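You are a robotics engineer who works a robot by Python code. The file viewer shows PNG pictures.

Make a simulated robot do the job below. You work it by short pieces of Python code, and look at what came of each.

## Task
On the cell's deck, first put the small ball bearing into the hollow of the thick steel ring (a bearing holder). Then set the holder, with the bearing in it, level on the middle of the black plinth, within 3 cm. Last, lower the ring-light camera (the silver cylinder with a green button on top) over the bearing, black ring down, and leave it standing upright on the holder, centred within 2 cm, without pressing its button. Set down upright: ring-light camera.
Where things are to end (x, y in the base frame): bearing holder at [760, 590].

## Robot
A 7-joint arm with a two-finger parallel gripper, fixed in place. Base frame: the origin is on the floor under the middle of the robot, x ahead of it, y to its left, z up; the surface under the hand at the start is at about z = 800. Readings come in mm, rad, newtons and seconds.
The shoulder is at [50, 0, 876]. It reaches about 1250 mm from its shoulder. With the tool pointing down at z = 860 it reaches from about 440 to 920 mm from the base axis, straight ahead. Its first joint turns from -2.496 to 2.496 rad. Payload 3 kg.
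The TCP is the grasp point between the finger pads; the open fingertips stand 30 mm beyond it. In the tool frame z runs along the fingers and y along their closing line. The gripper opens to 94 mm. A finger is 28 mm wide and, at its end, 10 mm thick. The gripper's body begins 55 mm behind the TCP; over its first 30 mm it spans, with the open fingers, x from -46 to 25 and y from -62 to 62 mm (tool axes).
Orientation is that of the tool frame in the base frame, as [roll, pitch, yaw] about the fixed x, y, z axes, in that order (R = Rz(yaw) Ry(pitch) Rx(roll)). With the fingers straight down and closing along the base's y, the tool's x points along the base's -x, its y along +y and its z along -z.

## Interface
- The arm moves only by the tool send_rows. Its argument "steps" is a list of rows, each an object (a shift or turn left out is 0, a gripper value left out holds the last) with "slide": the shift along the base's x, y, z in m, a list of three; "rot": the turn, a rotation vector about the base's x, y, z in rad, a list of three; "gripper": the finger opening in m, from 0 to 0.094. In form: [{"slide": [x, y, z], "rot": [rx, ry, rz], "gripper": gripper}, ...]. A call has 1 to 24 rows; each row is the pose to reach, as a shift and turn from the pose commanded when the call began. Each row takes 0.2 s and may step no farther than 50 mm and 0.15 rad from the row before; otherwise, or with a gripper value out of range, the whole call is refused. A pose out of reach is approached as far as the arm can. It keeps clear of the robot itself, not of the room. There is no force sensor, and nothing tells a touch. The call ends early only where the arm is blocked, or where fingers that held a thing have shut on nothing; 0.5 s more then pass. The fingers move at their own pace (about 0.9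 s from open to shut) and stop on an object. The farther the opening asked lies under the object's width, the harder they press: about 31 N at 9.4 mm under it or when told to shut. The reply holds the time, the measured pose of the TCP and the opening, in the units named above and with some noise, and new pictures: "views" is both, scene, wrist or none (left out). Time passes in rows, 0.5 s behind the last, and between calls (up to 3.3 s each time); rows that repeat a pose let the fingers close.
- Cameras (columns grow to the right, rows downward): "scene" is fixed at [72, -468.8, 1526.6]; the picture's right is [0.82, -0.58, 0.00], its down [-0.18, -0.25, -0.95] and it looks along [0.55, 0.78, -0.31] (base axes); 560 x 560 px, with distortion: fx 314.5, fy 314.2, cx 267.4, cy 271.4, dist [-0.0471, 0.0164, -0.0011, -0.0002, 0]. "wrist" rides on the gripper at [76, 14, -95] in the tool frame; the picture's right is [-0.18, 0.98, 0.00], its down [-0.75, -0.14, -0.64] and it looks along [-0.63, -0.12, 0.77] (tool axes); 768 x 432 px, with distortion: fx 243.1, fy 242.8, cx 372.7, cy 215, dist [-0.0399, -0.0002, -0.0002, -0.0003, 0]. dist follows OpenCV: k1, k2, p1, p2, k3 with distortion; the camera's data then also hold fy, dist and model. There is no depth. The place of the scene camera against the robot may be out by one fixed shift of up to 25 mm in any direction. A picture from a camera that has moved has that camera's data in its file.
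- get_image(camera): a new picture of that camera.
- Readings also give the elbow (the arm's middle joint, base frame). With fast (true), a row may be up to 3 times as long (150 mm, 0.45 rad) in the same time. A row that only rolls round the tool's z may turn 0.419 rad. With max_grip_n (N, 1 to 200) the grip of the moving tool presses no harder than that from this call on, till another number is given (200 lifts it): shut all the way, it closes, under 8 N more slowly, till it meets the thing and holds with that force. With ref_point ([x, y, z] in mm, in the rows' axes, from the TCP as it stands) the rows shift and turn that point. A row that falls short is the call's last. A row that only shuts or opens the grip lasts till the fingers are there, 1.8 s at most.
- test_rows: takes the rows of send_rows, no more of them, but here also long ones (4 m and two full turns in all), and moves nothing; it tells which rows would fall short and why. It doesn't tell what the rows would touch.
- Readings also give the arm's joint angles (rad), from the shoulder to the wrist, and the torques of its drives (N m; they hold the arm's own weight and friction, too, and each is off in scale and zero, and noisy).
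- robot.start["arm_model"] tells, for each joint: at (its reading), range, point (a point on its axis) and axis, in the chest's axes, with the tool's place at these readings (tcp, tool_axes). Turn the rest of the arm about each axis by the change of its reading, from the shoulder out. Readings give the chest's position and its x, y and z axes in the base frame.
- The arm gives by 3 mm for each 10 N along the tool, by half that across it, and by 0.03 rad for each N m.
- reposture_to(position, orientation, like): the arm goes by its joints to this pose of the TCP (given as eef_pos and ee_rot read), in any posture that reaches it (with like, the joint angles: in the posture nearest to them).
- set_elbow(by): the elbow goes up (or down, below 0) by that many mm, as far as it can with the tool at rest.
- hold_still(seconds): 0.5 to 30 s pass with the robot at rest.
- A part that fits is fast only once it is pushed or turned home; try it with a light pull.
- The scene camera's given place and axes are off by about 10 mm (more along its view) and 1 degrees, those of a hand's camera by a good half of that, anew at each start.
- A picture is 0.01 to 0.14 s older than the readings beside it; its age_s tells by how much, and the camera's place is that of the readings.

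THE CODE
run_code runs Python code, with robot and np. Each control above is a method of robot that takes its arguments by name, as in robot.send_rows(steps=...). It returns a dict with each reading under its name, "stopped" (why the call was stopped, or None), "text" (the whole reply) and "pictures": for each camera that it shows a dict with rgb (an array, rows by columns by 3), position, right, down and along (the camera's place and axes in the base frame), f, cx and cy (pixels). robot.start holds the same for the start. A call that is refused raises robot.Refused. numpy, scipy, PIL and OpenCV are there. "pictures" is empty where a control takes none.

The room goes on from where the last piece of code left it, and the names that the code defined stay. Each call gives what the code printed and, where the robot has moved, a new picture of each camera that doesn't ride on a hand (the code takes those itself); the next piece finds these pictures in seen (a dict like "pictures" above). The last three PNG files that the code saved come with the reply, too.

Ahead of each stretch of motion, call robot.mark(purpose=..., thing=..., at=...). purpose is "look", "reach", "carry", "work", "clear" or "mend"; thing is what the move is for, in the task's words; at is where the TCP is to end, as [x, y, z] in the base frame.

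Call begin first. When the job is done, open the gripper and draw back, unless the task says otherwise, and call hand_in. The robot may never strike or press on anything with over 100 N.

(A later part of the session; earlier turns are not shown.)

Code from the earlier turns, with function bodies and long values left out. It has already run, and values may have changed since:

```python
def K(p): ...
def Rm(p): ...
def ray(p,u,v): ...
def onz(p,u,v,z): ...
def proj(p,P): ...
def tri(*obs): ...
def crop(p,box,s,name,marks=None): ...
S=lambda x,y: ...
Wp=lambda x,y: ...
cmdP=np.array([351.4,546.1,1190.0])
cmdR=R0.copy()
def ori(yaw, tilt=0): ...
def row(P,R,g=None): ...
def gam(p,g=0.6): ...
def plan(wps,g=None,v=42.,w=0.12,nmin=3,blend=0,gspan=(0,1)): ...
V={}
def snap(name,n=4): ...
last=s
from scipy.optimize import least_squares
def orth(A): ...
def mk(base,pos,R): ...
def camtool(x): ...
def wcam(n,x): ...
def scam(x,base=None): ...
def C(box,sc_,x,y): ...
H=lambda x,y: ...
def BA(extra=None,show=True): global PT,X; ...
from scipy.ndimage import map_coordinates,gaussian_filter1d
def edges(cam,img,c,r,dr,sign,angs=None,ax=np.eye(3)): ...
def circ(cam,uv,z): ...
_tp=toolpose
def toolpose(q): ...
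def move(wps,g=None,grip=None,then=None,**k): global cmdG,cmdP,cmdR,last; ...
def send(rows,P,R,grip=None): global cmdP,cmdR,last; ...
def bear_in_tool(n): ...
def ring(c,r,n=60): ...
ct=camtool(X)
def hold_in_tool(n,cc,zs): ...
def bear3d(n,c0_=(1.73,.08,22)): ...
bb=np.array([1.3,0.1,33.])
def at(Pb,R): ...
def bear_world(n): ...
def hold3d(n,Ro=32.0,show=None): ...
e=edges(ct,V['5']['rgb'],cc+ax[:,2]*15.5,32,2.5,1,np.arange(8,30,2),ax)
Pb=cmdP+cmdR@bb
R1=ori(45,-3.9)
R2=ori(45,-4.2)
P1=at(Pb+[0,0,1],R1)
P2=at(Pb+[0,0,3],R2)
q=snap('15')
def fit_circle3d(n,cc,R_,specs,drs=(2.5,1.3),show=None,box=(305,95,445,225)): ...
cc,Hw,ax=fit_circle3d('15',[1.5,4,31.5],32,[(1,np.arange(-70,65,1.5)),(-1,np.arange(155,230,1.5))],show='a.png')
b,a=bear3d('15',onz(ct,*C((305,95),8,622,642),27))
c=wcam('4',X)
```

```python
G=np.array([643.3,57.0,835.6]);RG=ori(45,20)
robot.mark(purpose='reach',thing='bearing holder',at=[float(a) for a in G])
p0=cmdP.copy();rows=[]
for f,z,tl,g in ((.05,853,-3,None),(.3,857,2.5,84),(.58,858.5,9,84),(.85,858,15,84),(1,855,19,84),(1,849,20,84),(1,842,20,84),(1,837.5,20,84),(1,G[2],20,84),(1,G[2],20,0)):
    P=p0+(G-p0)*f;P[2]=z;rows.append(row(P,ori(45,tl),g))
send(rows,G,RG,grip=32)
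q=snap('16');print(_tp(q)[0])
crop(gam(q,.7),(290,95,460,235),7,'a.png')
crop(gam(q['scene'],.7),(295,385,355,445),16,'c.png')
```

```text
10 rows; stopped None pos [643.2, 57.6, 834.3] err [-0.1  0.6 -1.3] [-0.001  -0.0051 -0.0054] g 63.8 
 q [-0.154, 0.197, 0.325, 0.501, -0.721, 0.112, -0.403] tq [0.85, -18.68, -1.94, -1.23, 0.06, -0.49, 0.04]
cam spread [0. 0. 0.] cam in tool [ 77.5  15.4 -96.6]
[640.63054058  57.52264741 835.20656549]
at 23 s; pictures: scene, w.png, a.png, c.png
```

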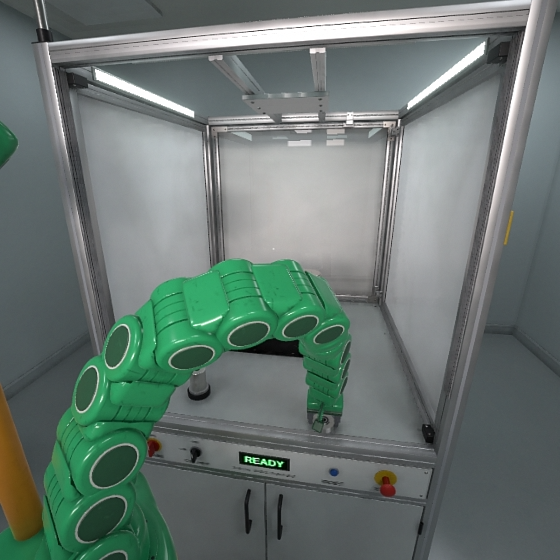

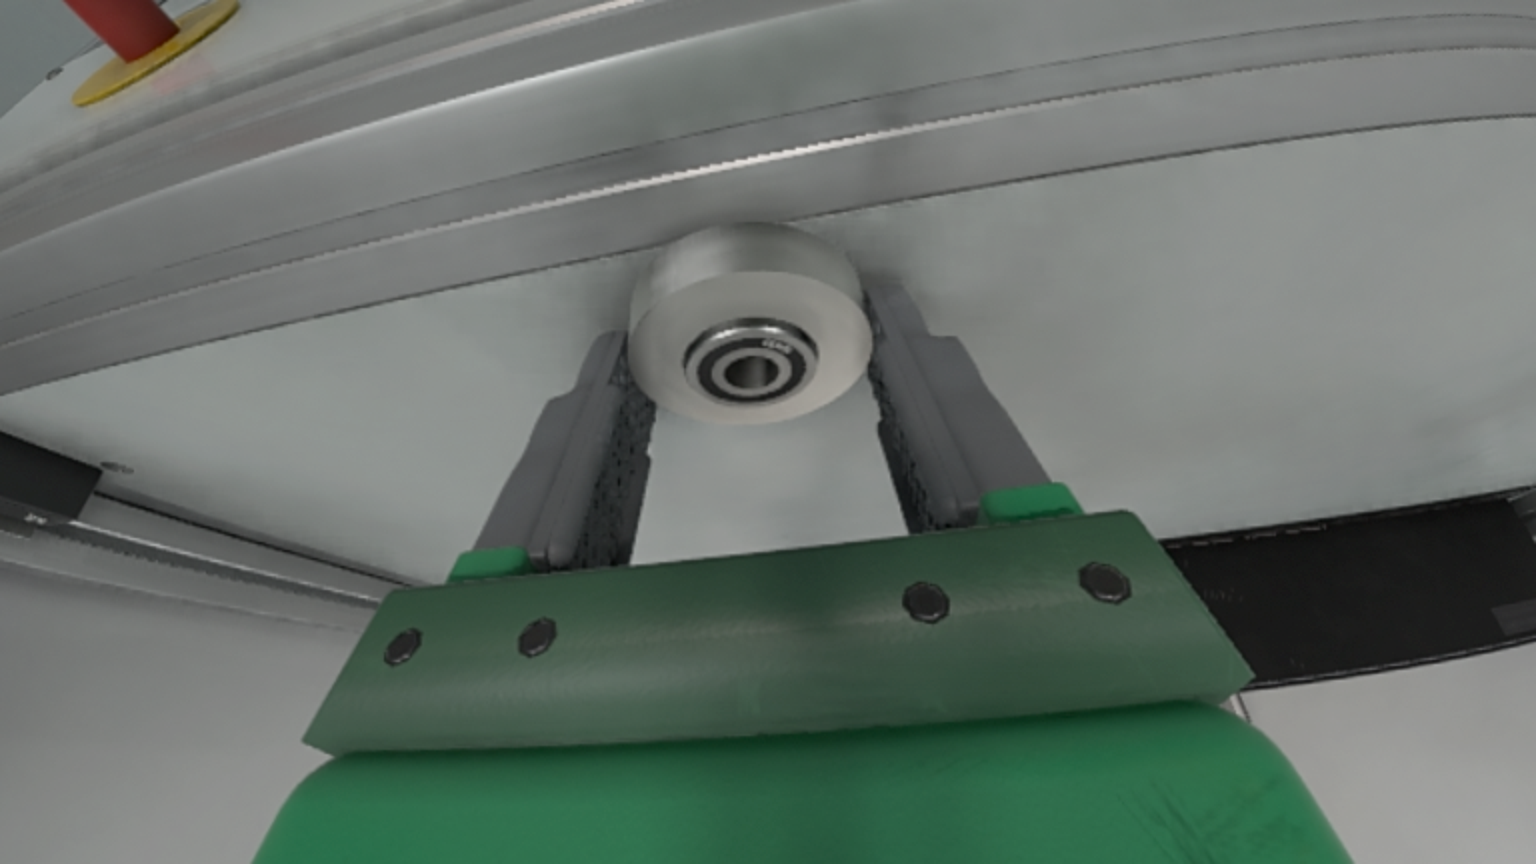

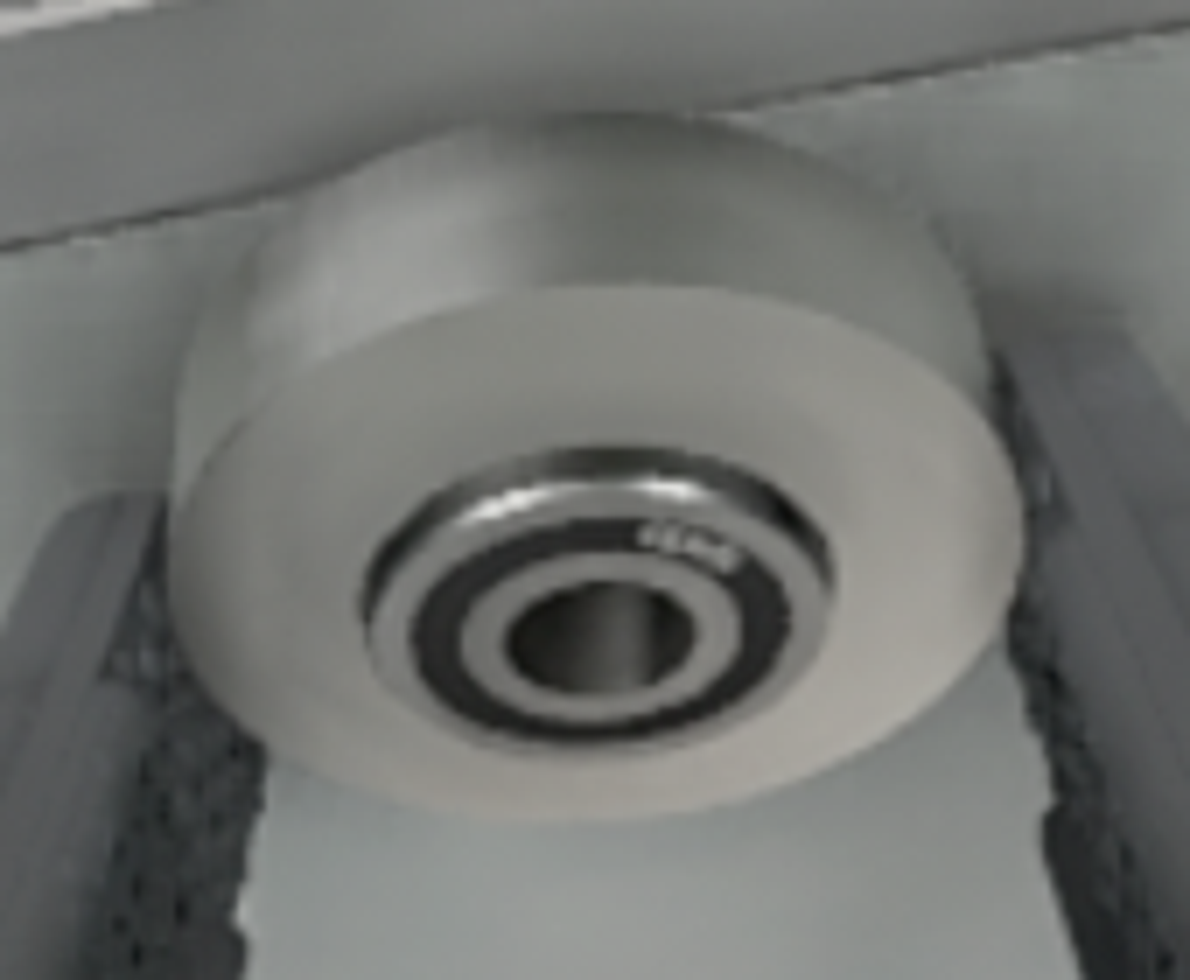

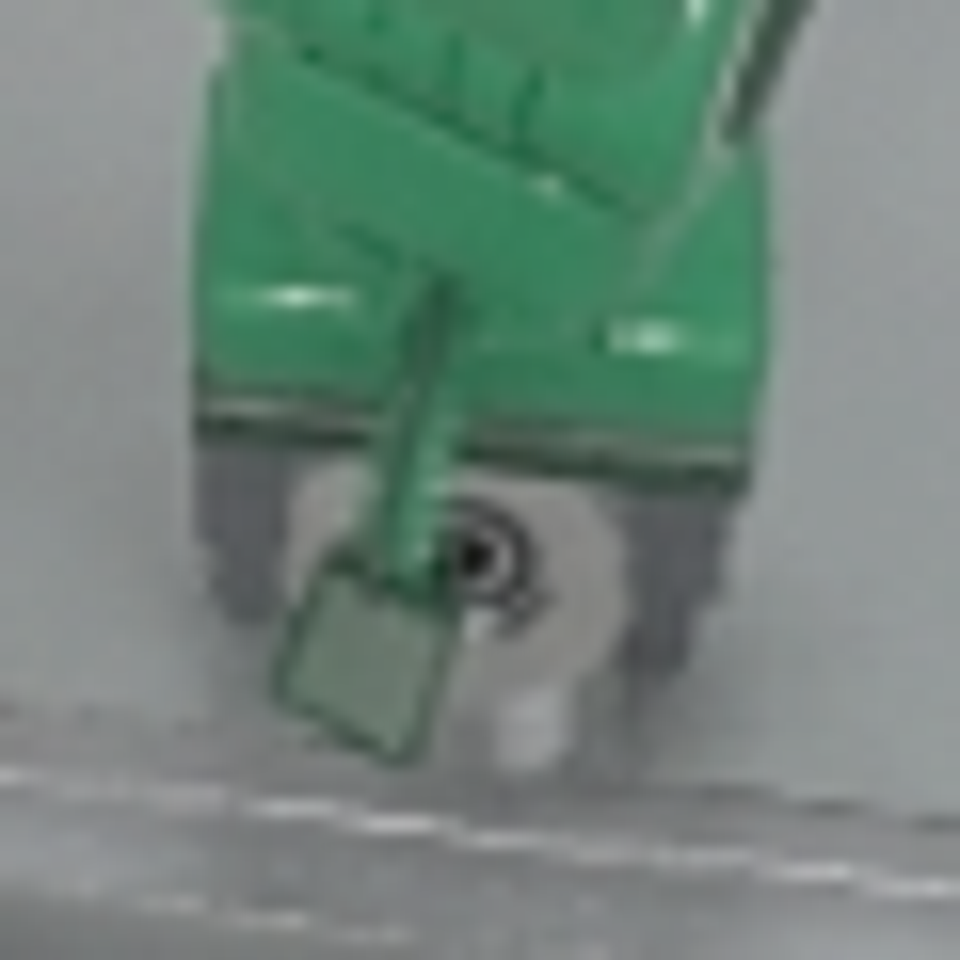

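```python
def line_edges(cam,img,A,Bp,dirv,dr,sign,n=40):
    g=img.astype(float).mean(2);out=[]
    for f in np.linspace(0,1,n):
        Pq=np.array(A)*(1-f)+np.array(Bp)*f+np.linspace(-dr,dr,81)[:,None]*np.array(dirv)
        if ((Pq-cam['position'])@cam['along']).min()<10:continue
        uv=proj(cam,Pq)
        if uv.min()<2 or uv[:,0].max()>g.shape[1]-3 or uv[:,1].max()>g.shape[0]-3: continue
        pr=map_coordinates(g,[uv[:,1],uv[:,0]],order=1);d=gaussian_filter1d(pr,3,order=1,mode='nearest')*sign
        i=np.argmax(d)
        if 3<i<77:out.append(uv[i])
    return np.array(out)
pts=[onz(wcam('1',X),*H(*uv),799.6) for uv in((733,501),(1056,345),(1535,106))]+[onz(wcam('4',X),*H(*uv),799.6) for uv in((1195,586),(1535,534))]+[onz(wcam('0',X),*H(*uv),799.6) for uv in((973,211),(649,551))]
pts=np.array(pts);print(pts.round(1))
m=pts.mean(0);dl=np.linalg.svd(pts-m)[2][0];nf=np.cross(dl,[0,0,1]);nf*=np.sign(nf[0]);print(nf,m@nf,((pts-m)@nf).round(1))
def onplane(c,uv,p,n):
    o,d=ray(c,*uv);return o+d*((p-o)@n)/(d@n)
for n,uv in(('1',H(1230,527)),('1',H(1535,408)),('16',H(1252,689)),('16',H(1535,639)),('4',H(1290,754)),('4',H(1535,706)),('0',C((200,110),4,1277,98)),('0',C((200,110),4,648,665))):
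    print(n,onplane(wcam(n,X),uv,m,nf).round(1))
cs=scam(X)
for z in(910,915):
    cor=np.array([onz(cs,*S(*uv)[1:],z) for uv in((257,314),(332,234),(965,274),(969,366))]);print(cor.round(),cor.mean(0).round())
print('target depth from the front',(np.array([760,590,0])-m)@nf)
cc16,Hw16,ax16=fit_circle3d('16',toolpose(V['16'])[1].T@(np.array([645.6,60.5,815])-toolpose(V['16'])[0]),32,[(-1,np.arange(-5,60,1.5)),(-1,np.arange(140,200,1.5))],show='a.png',box=(290,95,460,235))
print(cc16,Hw16)
```

```text
[[915.  273.6 799.6]
 [756.5 432.  799.6]
 [594.8 595.3 799.6]
 [670.4 522.4 799.6]
 [461.8 734.2 799.6]
 [451.9 744.9 799.6]
 [914.1 276.7 799.6]]
[ 0.71204053  0.70213837 -0.        ] 843.6516148123935 [-0.  -1.7 -2.1  0.5  0.7  1.1  1.6]
1 [755.6 435.3 927.7]
1 [688.4 503.4 926.7]
16 [666.8 525.4 917.1]
16 [503.  691.4 916. ]
4 [681.1 510.9 921.1]
4 [555.8 637.9 921.3]
0 [451.8 743.4 938.2]
0 [745.4 445.6 940.9]
[[ 468.  764.  910.]
 [ 600.  902.  910.]
 [1076.  434.  910.]
 [ 940.  301.  910.]] [771. 600. 910.]
[[ 465.  754.  915.]
 [ 596.  891.  915.]
 [1068.  427.  915.]
 [ 933.  295.  915.]] [766. 592. 915.]
target depth from the front 111.76082325315228
[ 2.72990794  0.15374811 19.78949779] [645.30001078  60.63540842 815.08326224]
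at 23 s; pictures: a.png
```

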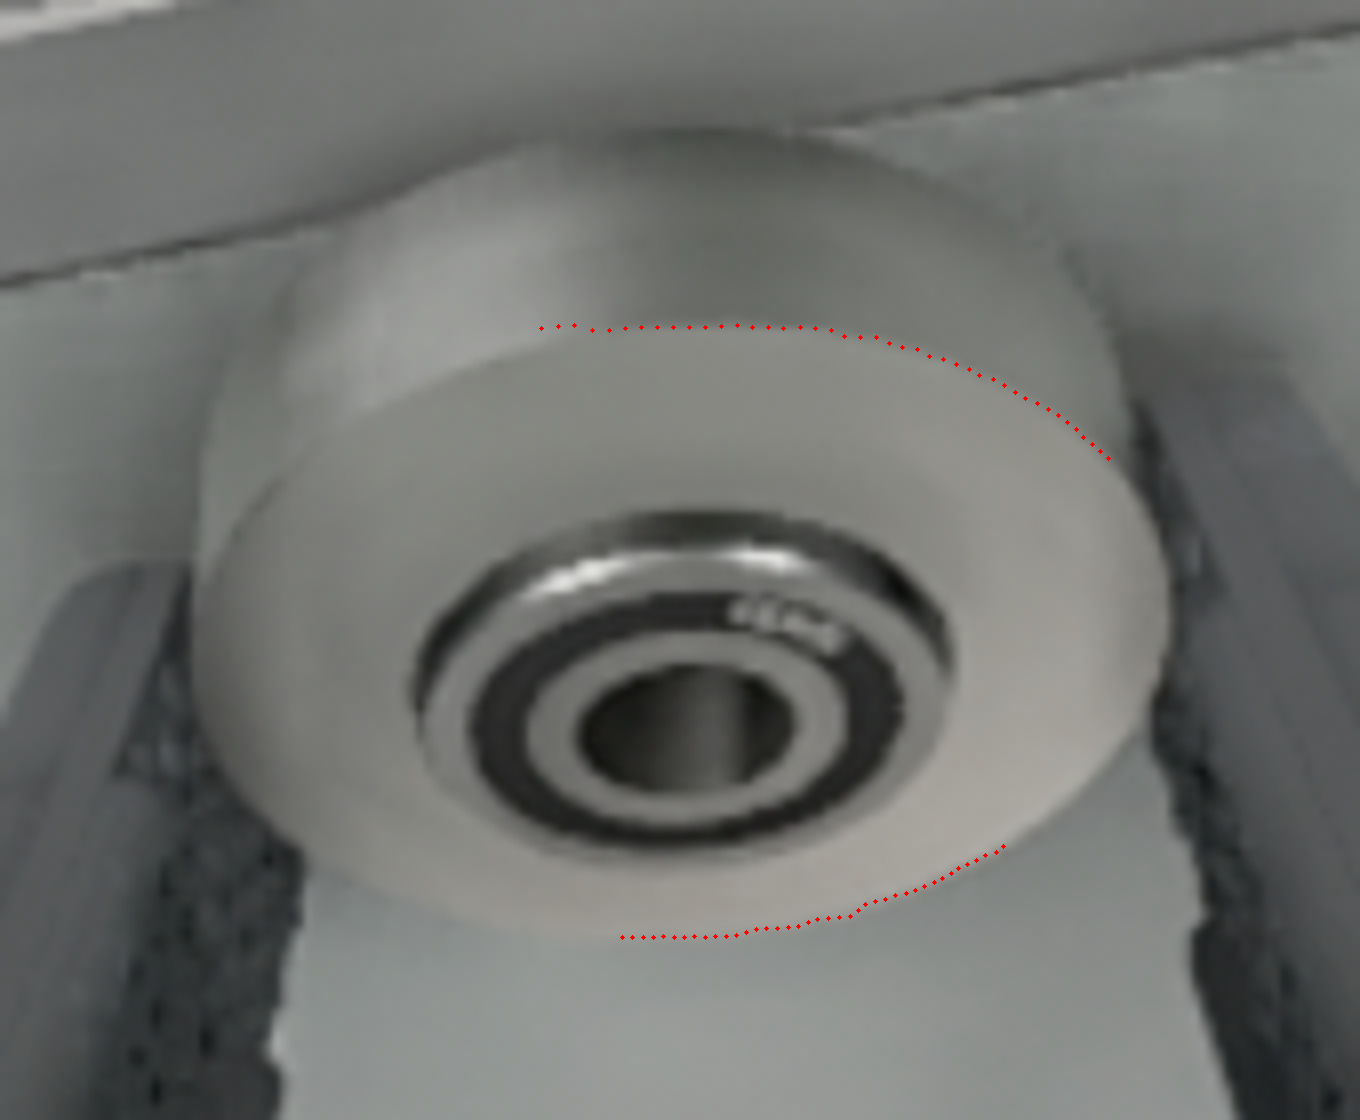

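```python
RP=ori(41,20)
Tp=np.array([760,590,0])-RP@cc16+[0.4,-0.7,0];print(Tp)
robot.mark(purpose='carry',thing='bearing holder',at=[float(Tp[0]),float(Tp[1]),954])
wps=[([646,64,900],ori(45,20)),([695,290,996],ori(43,20)),([Tp[0]-6,Tp[1]-12,994],RP),([Tp[0],Tp[1],966],RP)]
print(plan(wps,v=38,blend=.8)[1].round())
move(wps,v=38,blend=.8)
q=snap('17');print(_tp(q)[0])
crop(gam(q,.7),(290,95,460,235),7,'a.png')
crop(gam(q['scene'],.6),(215,265,305,345),11,'c.png')
```

```text
[757.32872345 586.42646179  19.52972855]
[[644.  59. 852.]
 [646.  64. 883.]
 [650.  84. 908.]
 [657. 116. 922.]
 [665. 150. 936.]
 [672. 183. 950.]
 [679. 216. 965.]
 [686. 249. 979.]
 [693. 283. 991.]
 [700. 318. 996.]
 [708. 354. 996.]
 [715. 390. 995.]
 [722. 426. 995.]
 [729. 462. 995.]
 [736. 498. 995.]
 [743. 534. 994.]
 [750. 566. 989.]
 [755. 582. 977.]
 [757. 586. 966.]]
19 rows; stopped None pos [756.2, 586.5, 965.4] err [-1.1  0.1 -0.6] [ 0.0023 -0.0018  0.0022] g 63.8 
 q [-0.935, 0.431, 0.164, 0.028, -0.051, 0.459, -0.112] tq [0.89, -34.24, -0.99, -7.55, 0.15, -1.27, 0.08]
cam spread [0. 0. 0.] cam in tool [ 76.   14.8 -95.1]
[755.6816915  587.14457541 965.66499191]
at 28 s; pictures: scene, w.png, a.png, c.png
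```

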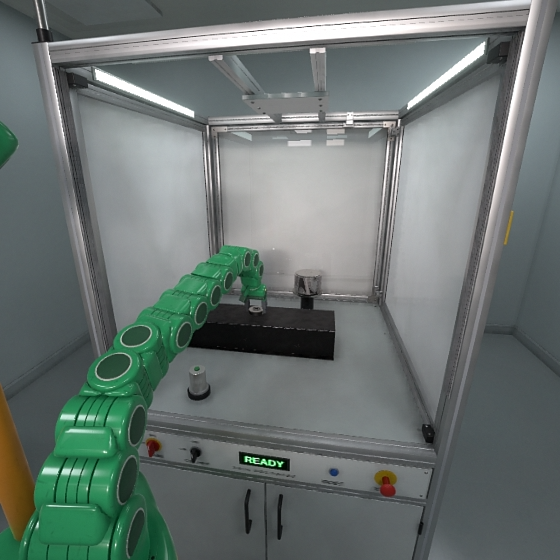

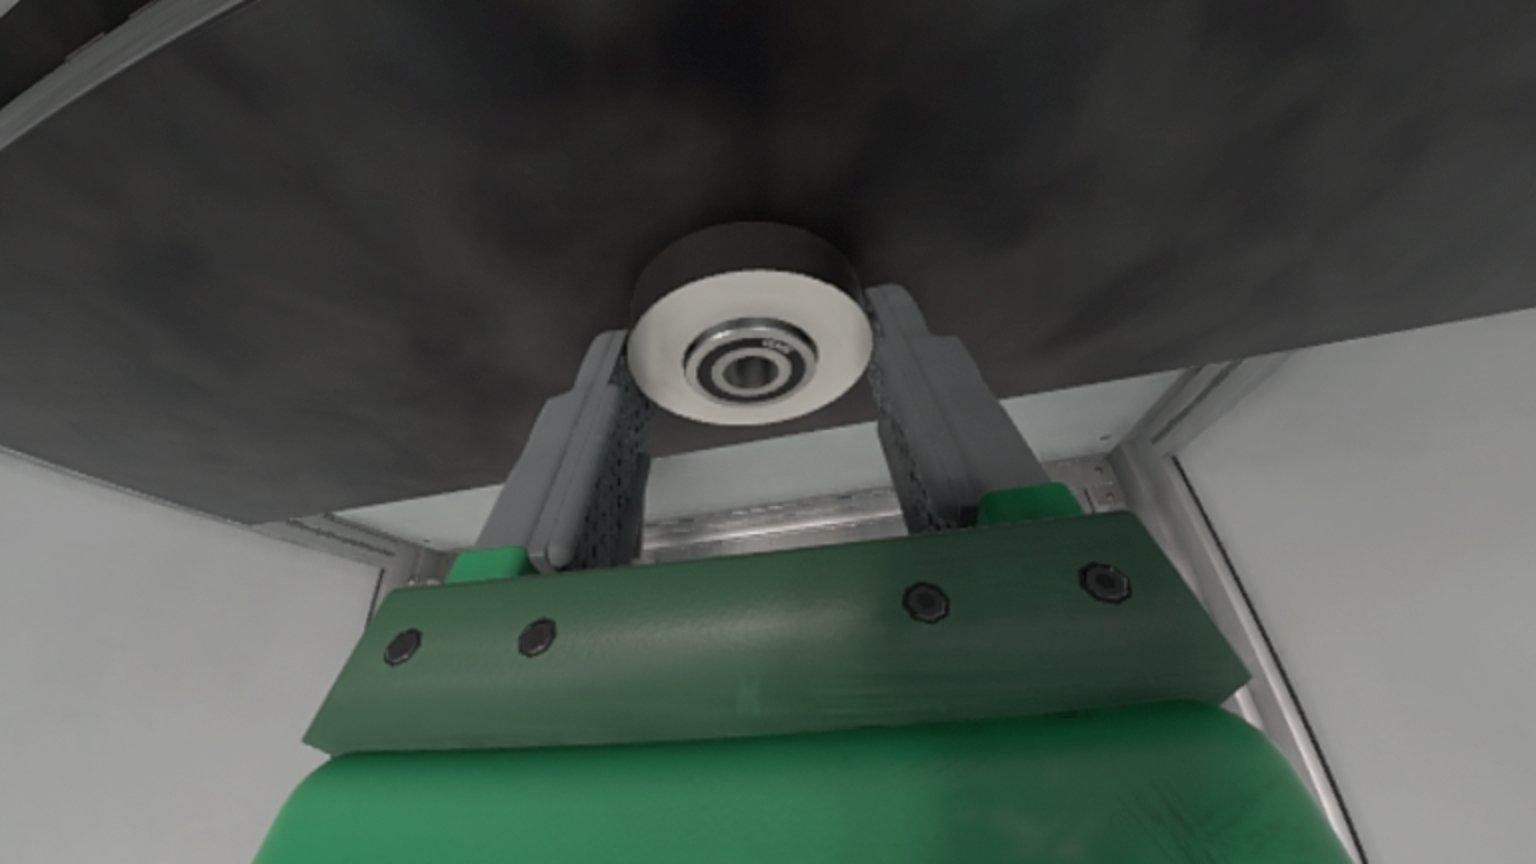

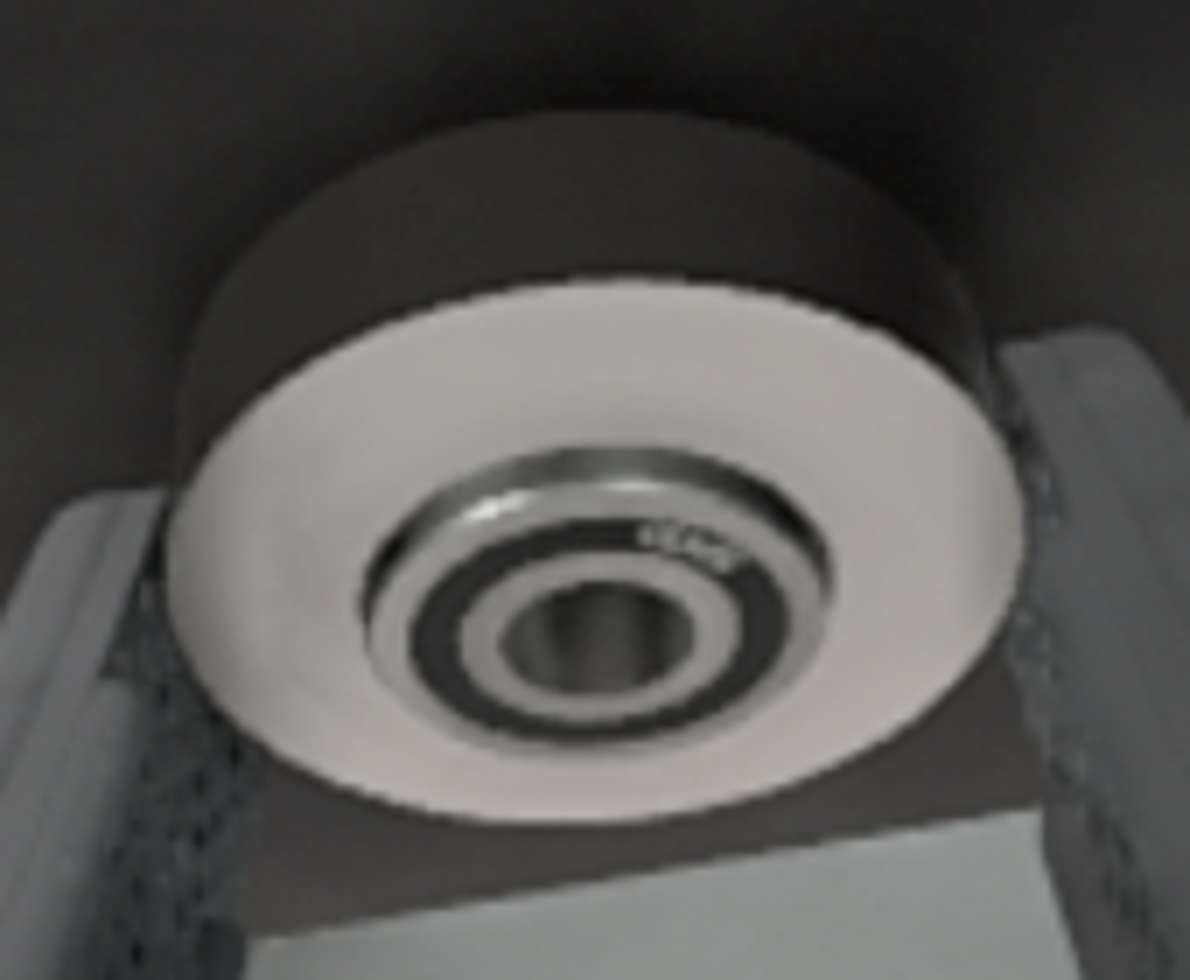

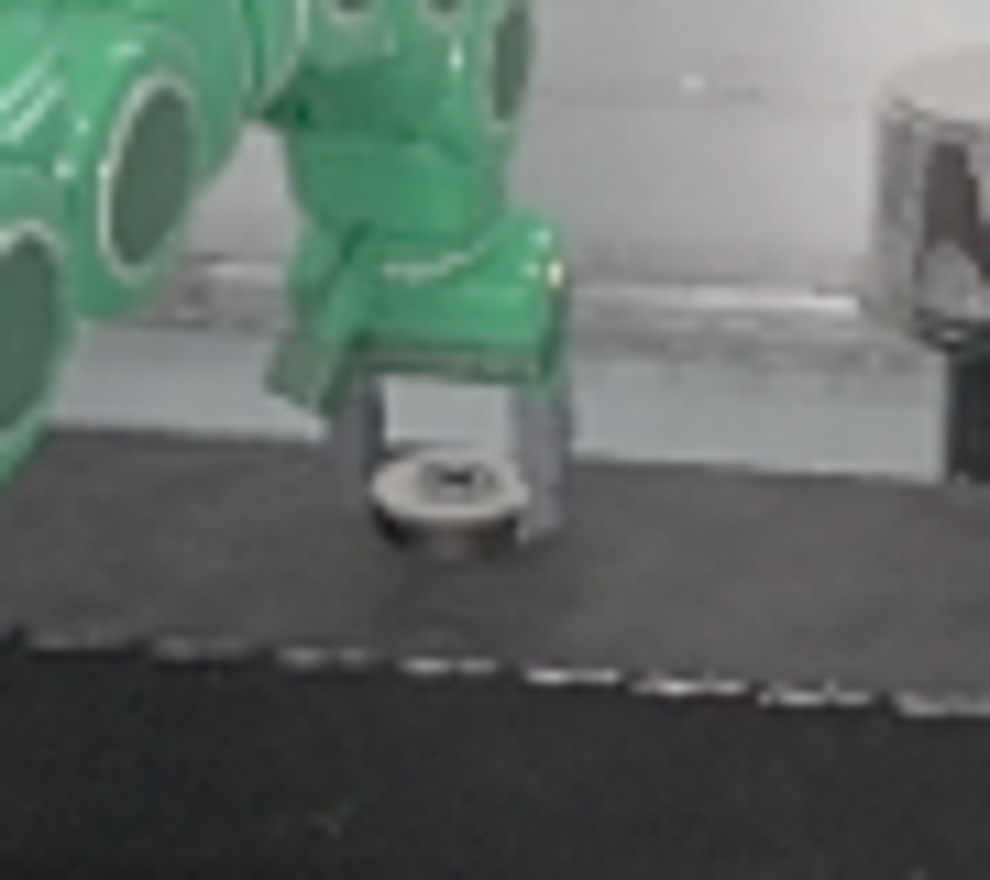

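```python
nf=np.array([.7101,.7041,0]);al=np.array([-nf[1],nf[0],0])
for z in (914,917,920):
    print(z,'front',[(n,round(float(onz(wcam(n,X),*uv,z)@nf),1)) for n,uv in(('17',H(0,150)),('17',H(265,0)),('1',H(1230,527)),('1',H(1535,408)),('4',H(1290,754)),('4',H(1535,706)),('0',C((200,110),4,648,665)))])
    c=wcam('17',X)
    print('  back',[round(float(onz(c,*H(*uv),z)@nf),1) for uv in((250,524),(655,458),(875,421),(1535,306))],'right end',[round(float(onz(c,*H(*uv),z)@al),1) for uv in((250,524),(0,446))])
print('target',np.array([760,590,0])@nf,np.array([760,590,0])@al,'ends',pts[5]@al,pts[6]@al)
```

```text
914 front [('17', 863.2), ('17', 864.0), ('1', 870.4), ('1', 868.7), ('4', 878.1), ('4', 879.5), ('0', 863.1)]
  back [1055.0, 1056.3, 1056.1, 1053.8] right end [-458.9, -463.3]
917 front [('17', 862.8), ('17', 863.7), ('1', 864.4), ('1', 862.7), ('4', 863.5), ('4', 864.8), ('0', 860.9)]
  back [1049.5, 1050.7, 1050.5, 1048.4] right end [-449.1, -453.4]
920 front [('17', 862.5), ('17', 863.4), ('1', 858.4), ('1', 856.7), ('4', 848.9), ('4', 850.2), ('0', 858.6)]
  back [1044.0, 1045.2, 1045.0, 1042.9] right end [-439.3, -443.5]
target 955.0949999999999 -116.15700000000001 ends 210.72651528898214 -447.13578018427086
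at 28 s; pictures: none, as the robot has not moved
```

```python
robot.mark(purpose='carry',thing='bearing holder',at=[758.2,586.9,951.6])
move([([758.2,586.9,951.6],RP)],nmin=4)
q=snap('18');print(_tp(q)[0])
# ring-light camera from the start views
c0v=wcam('0',X);cs=scam(X)
Bc=(190,80)
top=tri((c0v,*C(Bc,6,618,321)),(cs,*C((170,355),16,432,212)));print('button',top)
cx,cy=top[0][:2]
mk0=np.r_[ring([cx,cy,895],24,30),ring([cx,cy,800],34,30),ring([cx,cy,818],34,30)]
crop(gam(V['0'],.7),(270,85,335,155),14,'a.png',proj(c0v,mk0))
crop(gam(q['scene'],.7),(170,355,230,410),16,'b.png',proj(cs,mk0))
```

```text
4 rows; stopped None pos [758.8, 587.4, 954.7] err [0.6 0.5 3.1] [ 0.0015 -0.0026  0.0028] g 63.8 
 q [-0.934, 0.431, 0.162, 0.033, -0.051, 0.45, -0.112] tq [2.67, -8.45, 2.52, 6.13, -0.43, 4.52, 0.11]
cam spread [0. 0. 0.] cam in tool [ 76.6  17.  -96.5]
[756.26631344 588.83512698 956.1297917 ]
button (array([404.4, 404. , 900.4]), [0.5, 0.5])
at 29 s; pictures: scene, w.png, a.png, b.png
```

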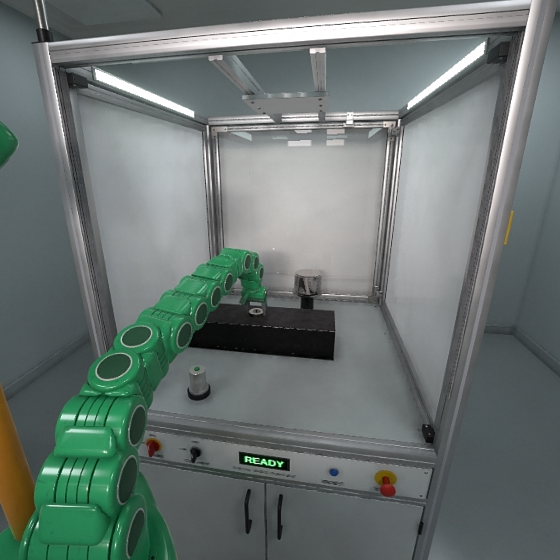

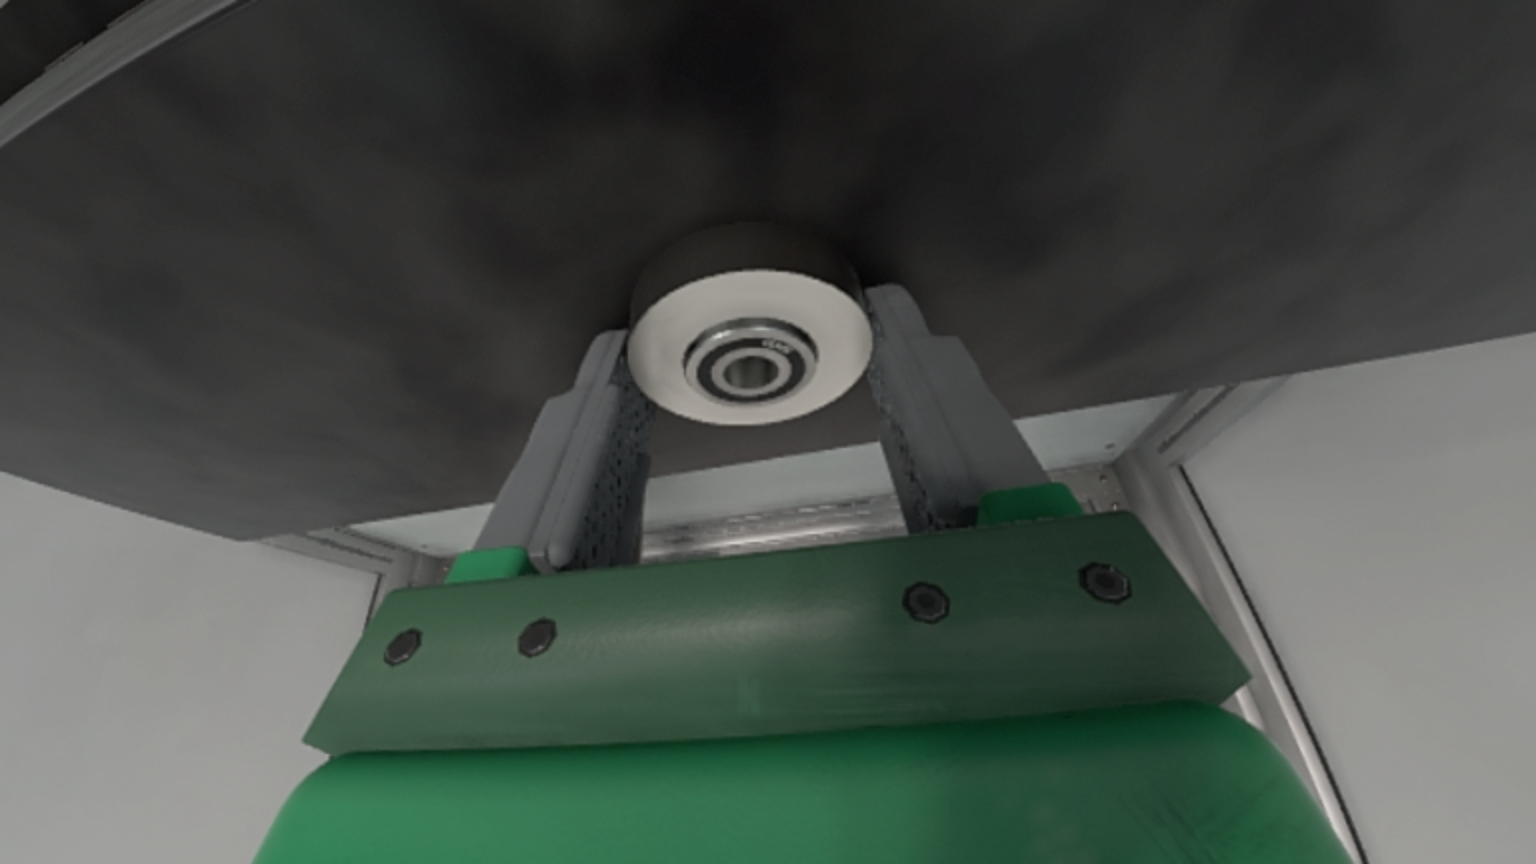

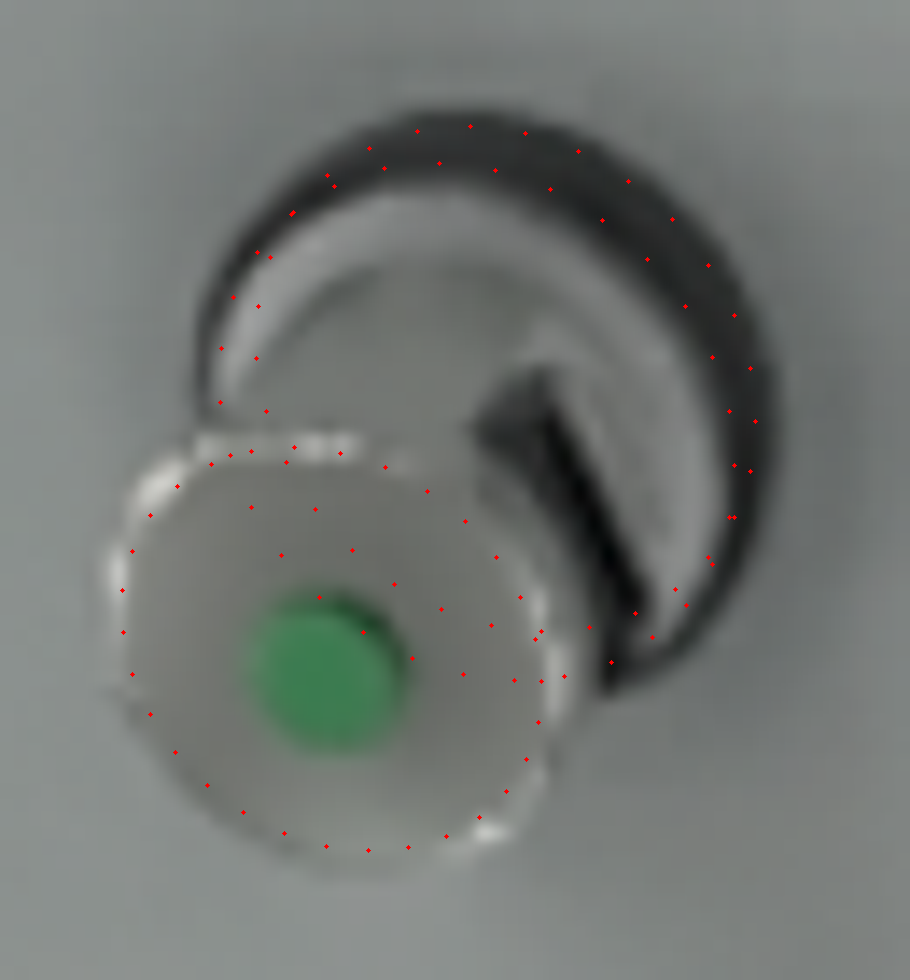

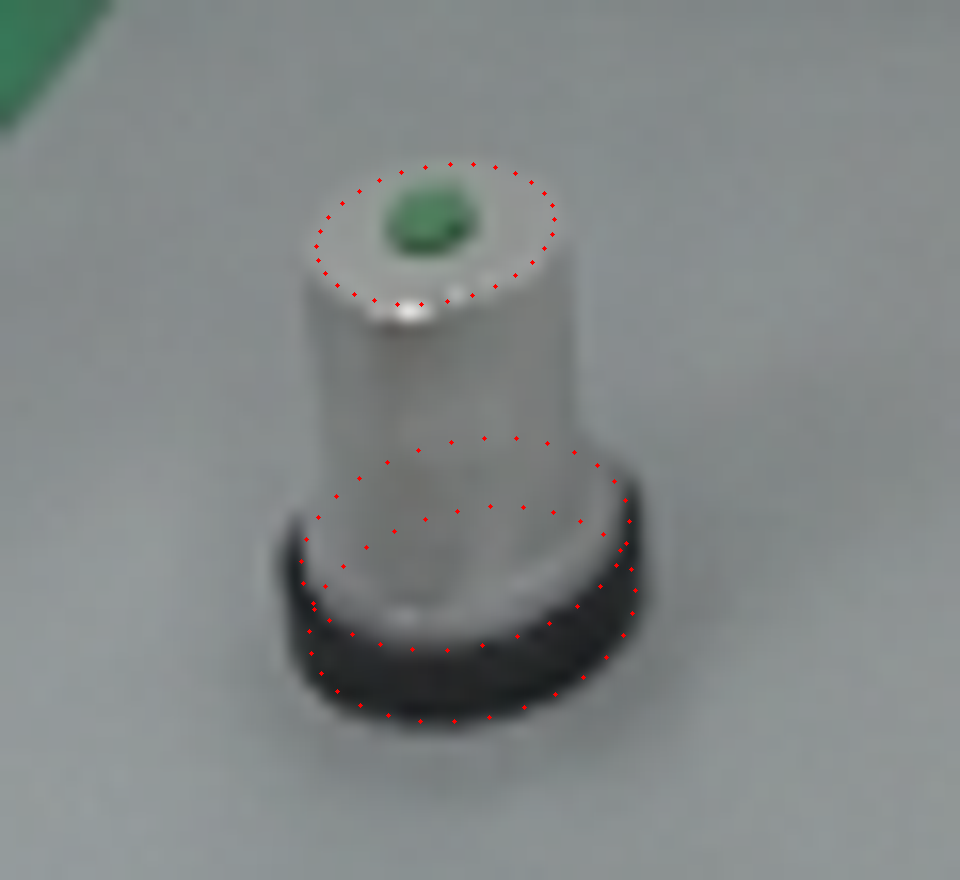

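```python
P=np.array([758.5,587.0,956.0])
robot.mark(purpose='clear',thing='bearing holder',at=[float(a) for a in P])
send([row(P,RP),row(P,RP,86)],P,RP)
q=snap('19');print(_tp(q)[0])
cc19,Hw19,_=fit_circle3d('19',cc16,32,[(-1,np.arange(0,360,2))],show='a.png',box=(290,95,460,235))
print('holder',Hw19, 'held',fit_circle3d('18',cc16,32,[(-1,np.arange(0,360,2))])[1])
RC=ori(46,25)
for Pq,Rq in (([404.4,404,866],RC),([404.4,404,950],RC),([760,590,1035],ori(41,25)),([760,590,1002],ori(41,25))):
    print(robot.test_rows(steps=[row(Pq,Rq)])['text'])
if last['gripper_width']>80 and np.linalg.norm(Hw19[:2]-[760,590])<6:
    robot.mark(purpose='reach',thing='ring-light camera',at=[404.5,404,866])
    wps=[([750,580,1008],ori(41,21)),([425,415,1000],RC),([400,399.5,950],RC)]
    move(wps,v=42,blend=.9)
    q=snap('20');print(_tp(q)[0])
    crop(gam(q,.7),(290,40,460,235),6,'b.png',proj(wcam('20',X),np.r_[ring([cx,cy,894],27,30),ring([cx,cy,800],37.5,30)]))
```

```text
2 rows; stopped None pos [758.5, 586.8, 955.9] err [ 0.  -0.2 -0.1] [ 0.0015 -0.0026  0.0028] g 86.4 
 q [-0.932, 0.433, 0.162, 0.031, -0.049, 0.45, -0.113] tq [0.69, -29.8, -0.81, -5.2, 0.26, -0.53, 0.04]
cam spread [0. 0. 0.] cam in tool [ 76.   14.8 -94.4]
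[758.29396901 587.42852354 955.42257265]
holder [760.76064411 590.08515234 935.95838136] held [760.89125594 590.57078639 935.8736379 ]
every row is in reach
every row is in reach
every row is in reach
every row is in reach
14 rows; stopped None pos [399.5, 400.6, 948.8] err [-0.5  1.1 -1.2] [-0.006   0.     -0.0042] g 86.4 
 q [-0.869, 0.079, -0.002, 0.586, -0.218, 0.045, 0.283] tq [1.42, -15.9, 0.82, -1.7, 0.0, -0.46, 0.04]
cam spread [0.2 0.1 0.2] cam in tool [ 76.   14.5 -95.9]
[398.92811542 400.7319163  949.66299817]
at 33 s; pictures: scene, a.png, w.png, b.png
```

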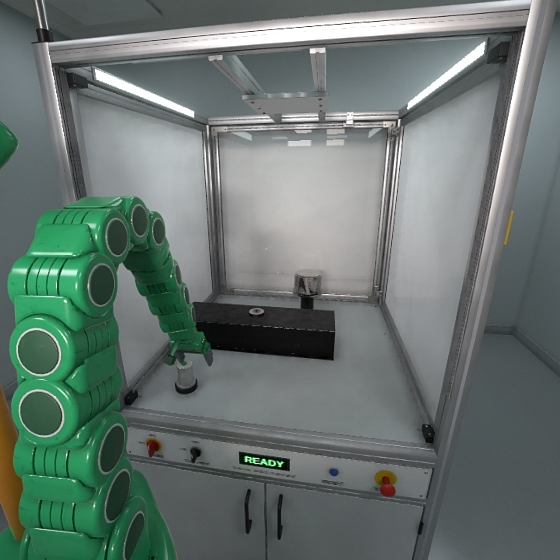

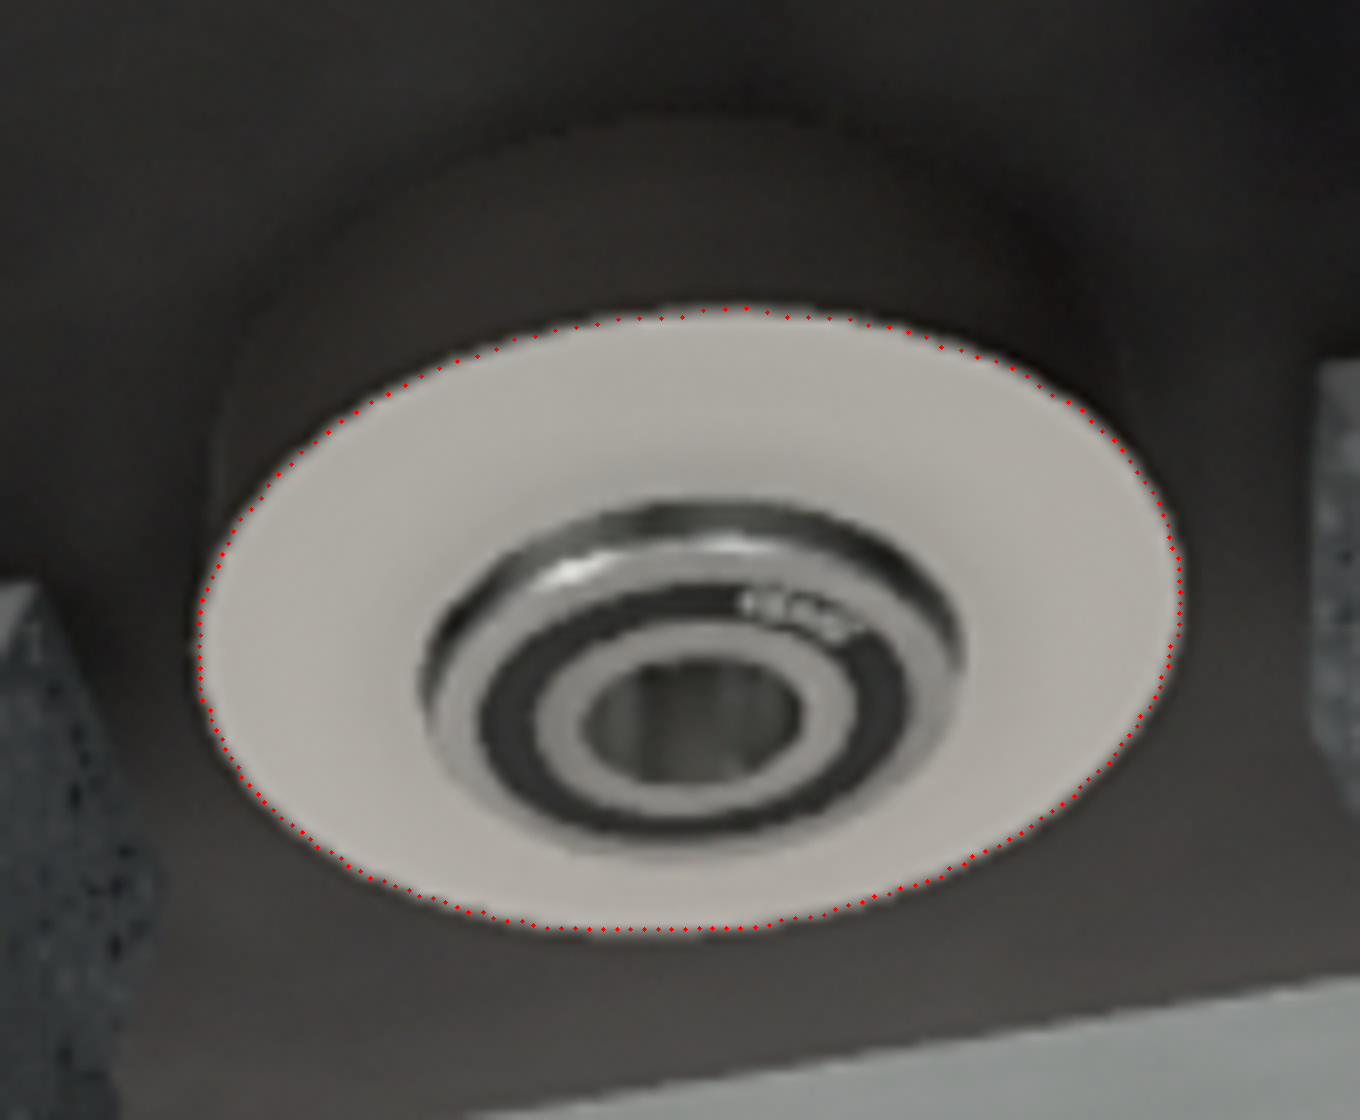

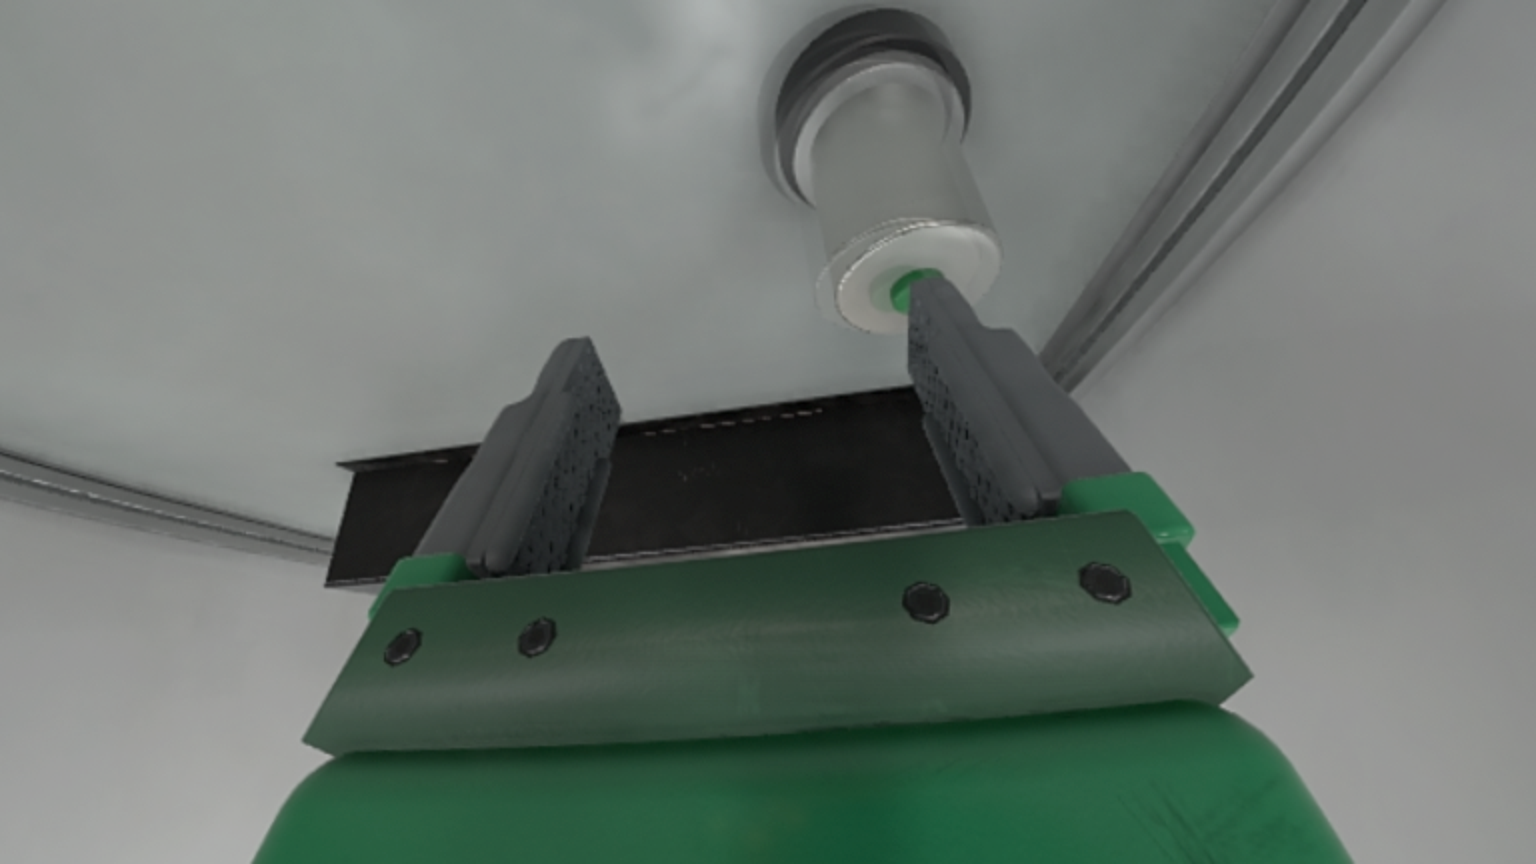

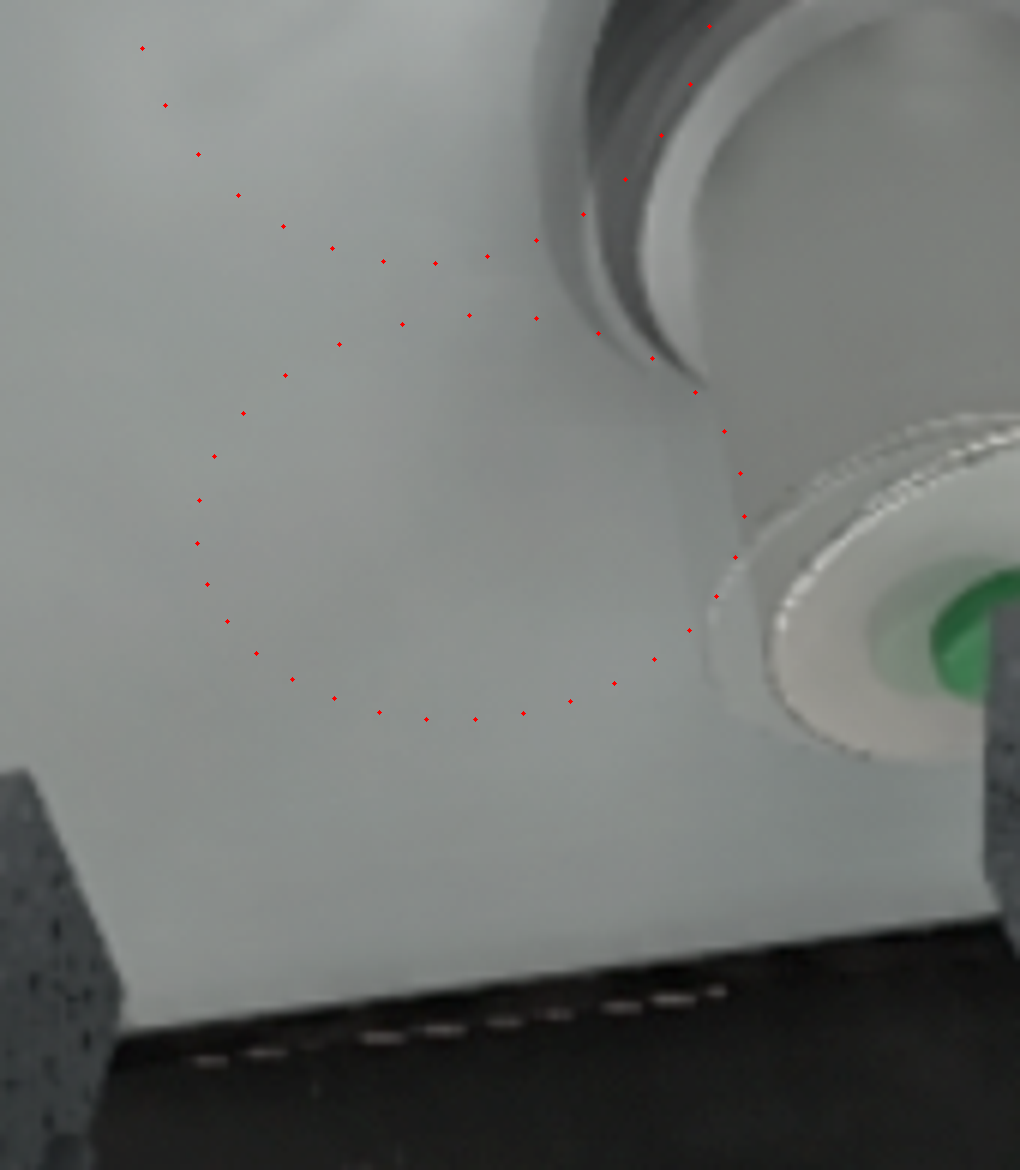

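```python
def green(p,box):
    a=p['rgb'][box[1]:box[3],box[0]:box[2]].astype(float);mm=(a[...,1]-a[...,0])>25
    ys,xs=np.nonzero(mm);return (xs.mean()+box[0],ys.mean()+box[1],len(xs))
for i in range(4):
    p=robot.get_image(camera='wrist')['pictures']['wrist'];print(green(p,(330,60,560,200)),p['age_s'],p['position'])
q=snap('21')
crop(gam(q,.7),(360,0,540,190),6,'a.png')
crop(gam(q['scene'],.7),(150,325,235,410),12,'b.png')
```

```text
(np.float64(453.67379679144386), np.float64(144.11229946524065), 187) 0.038 [ 312.8  332.7 1003.9]
(np.float64(453.58045977011494), np.float64(144.25862068965517), 174) 0.038 [ 312.8  332.7 1003.9]
(np.float64(453.62345679012344), np.float64(144.38271604938274), 162) 0.038 [ 312.8  332.7 1003.9]
(np.float64(453.78285714285715), np.float64(144.16571428571427), 175) 0.038 [ 312.8  332.7 1003.9]
cam spread [0. 0. 0.] cam in tool [ 76.   14.5 -95.8]
at 33 s; pictures: w.png, a.png, b.png
```

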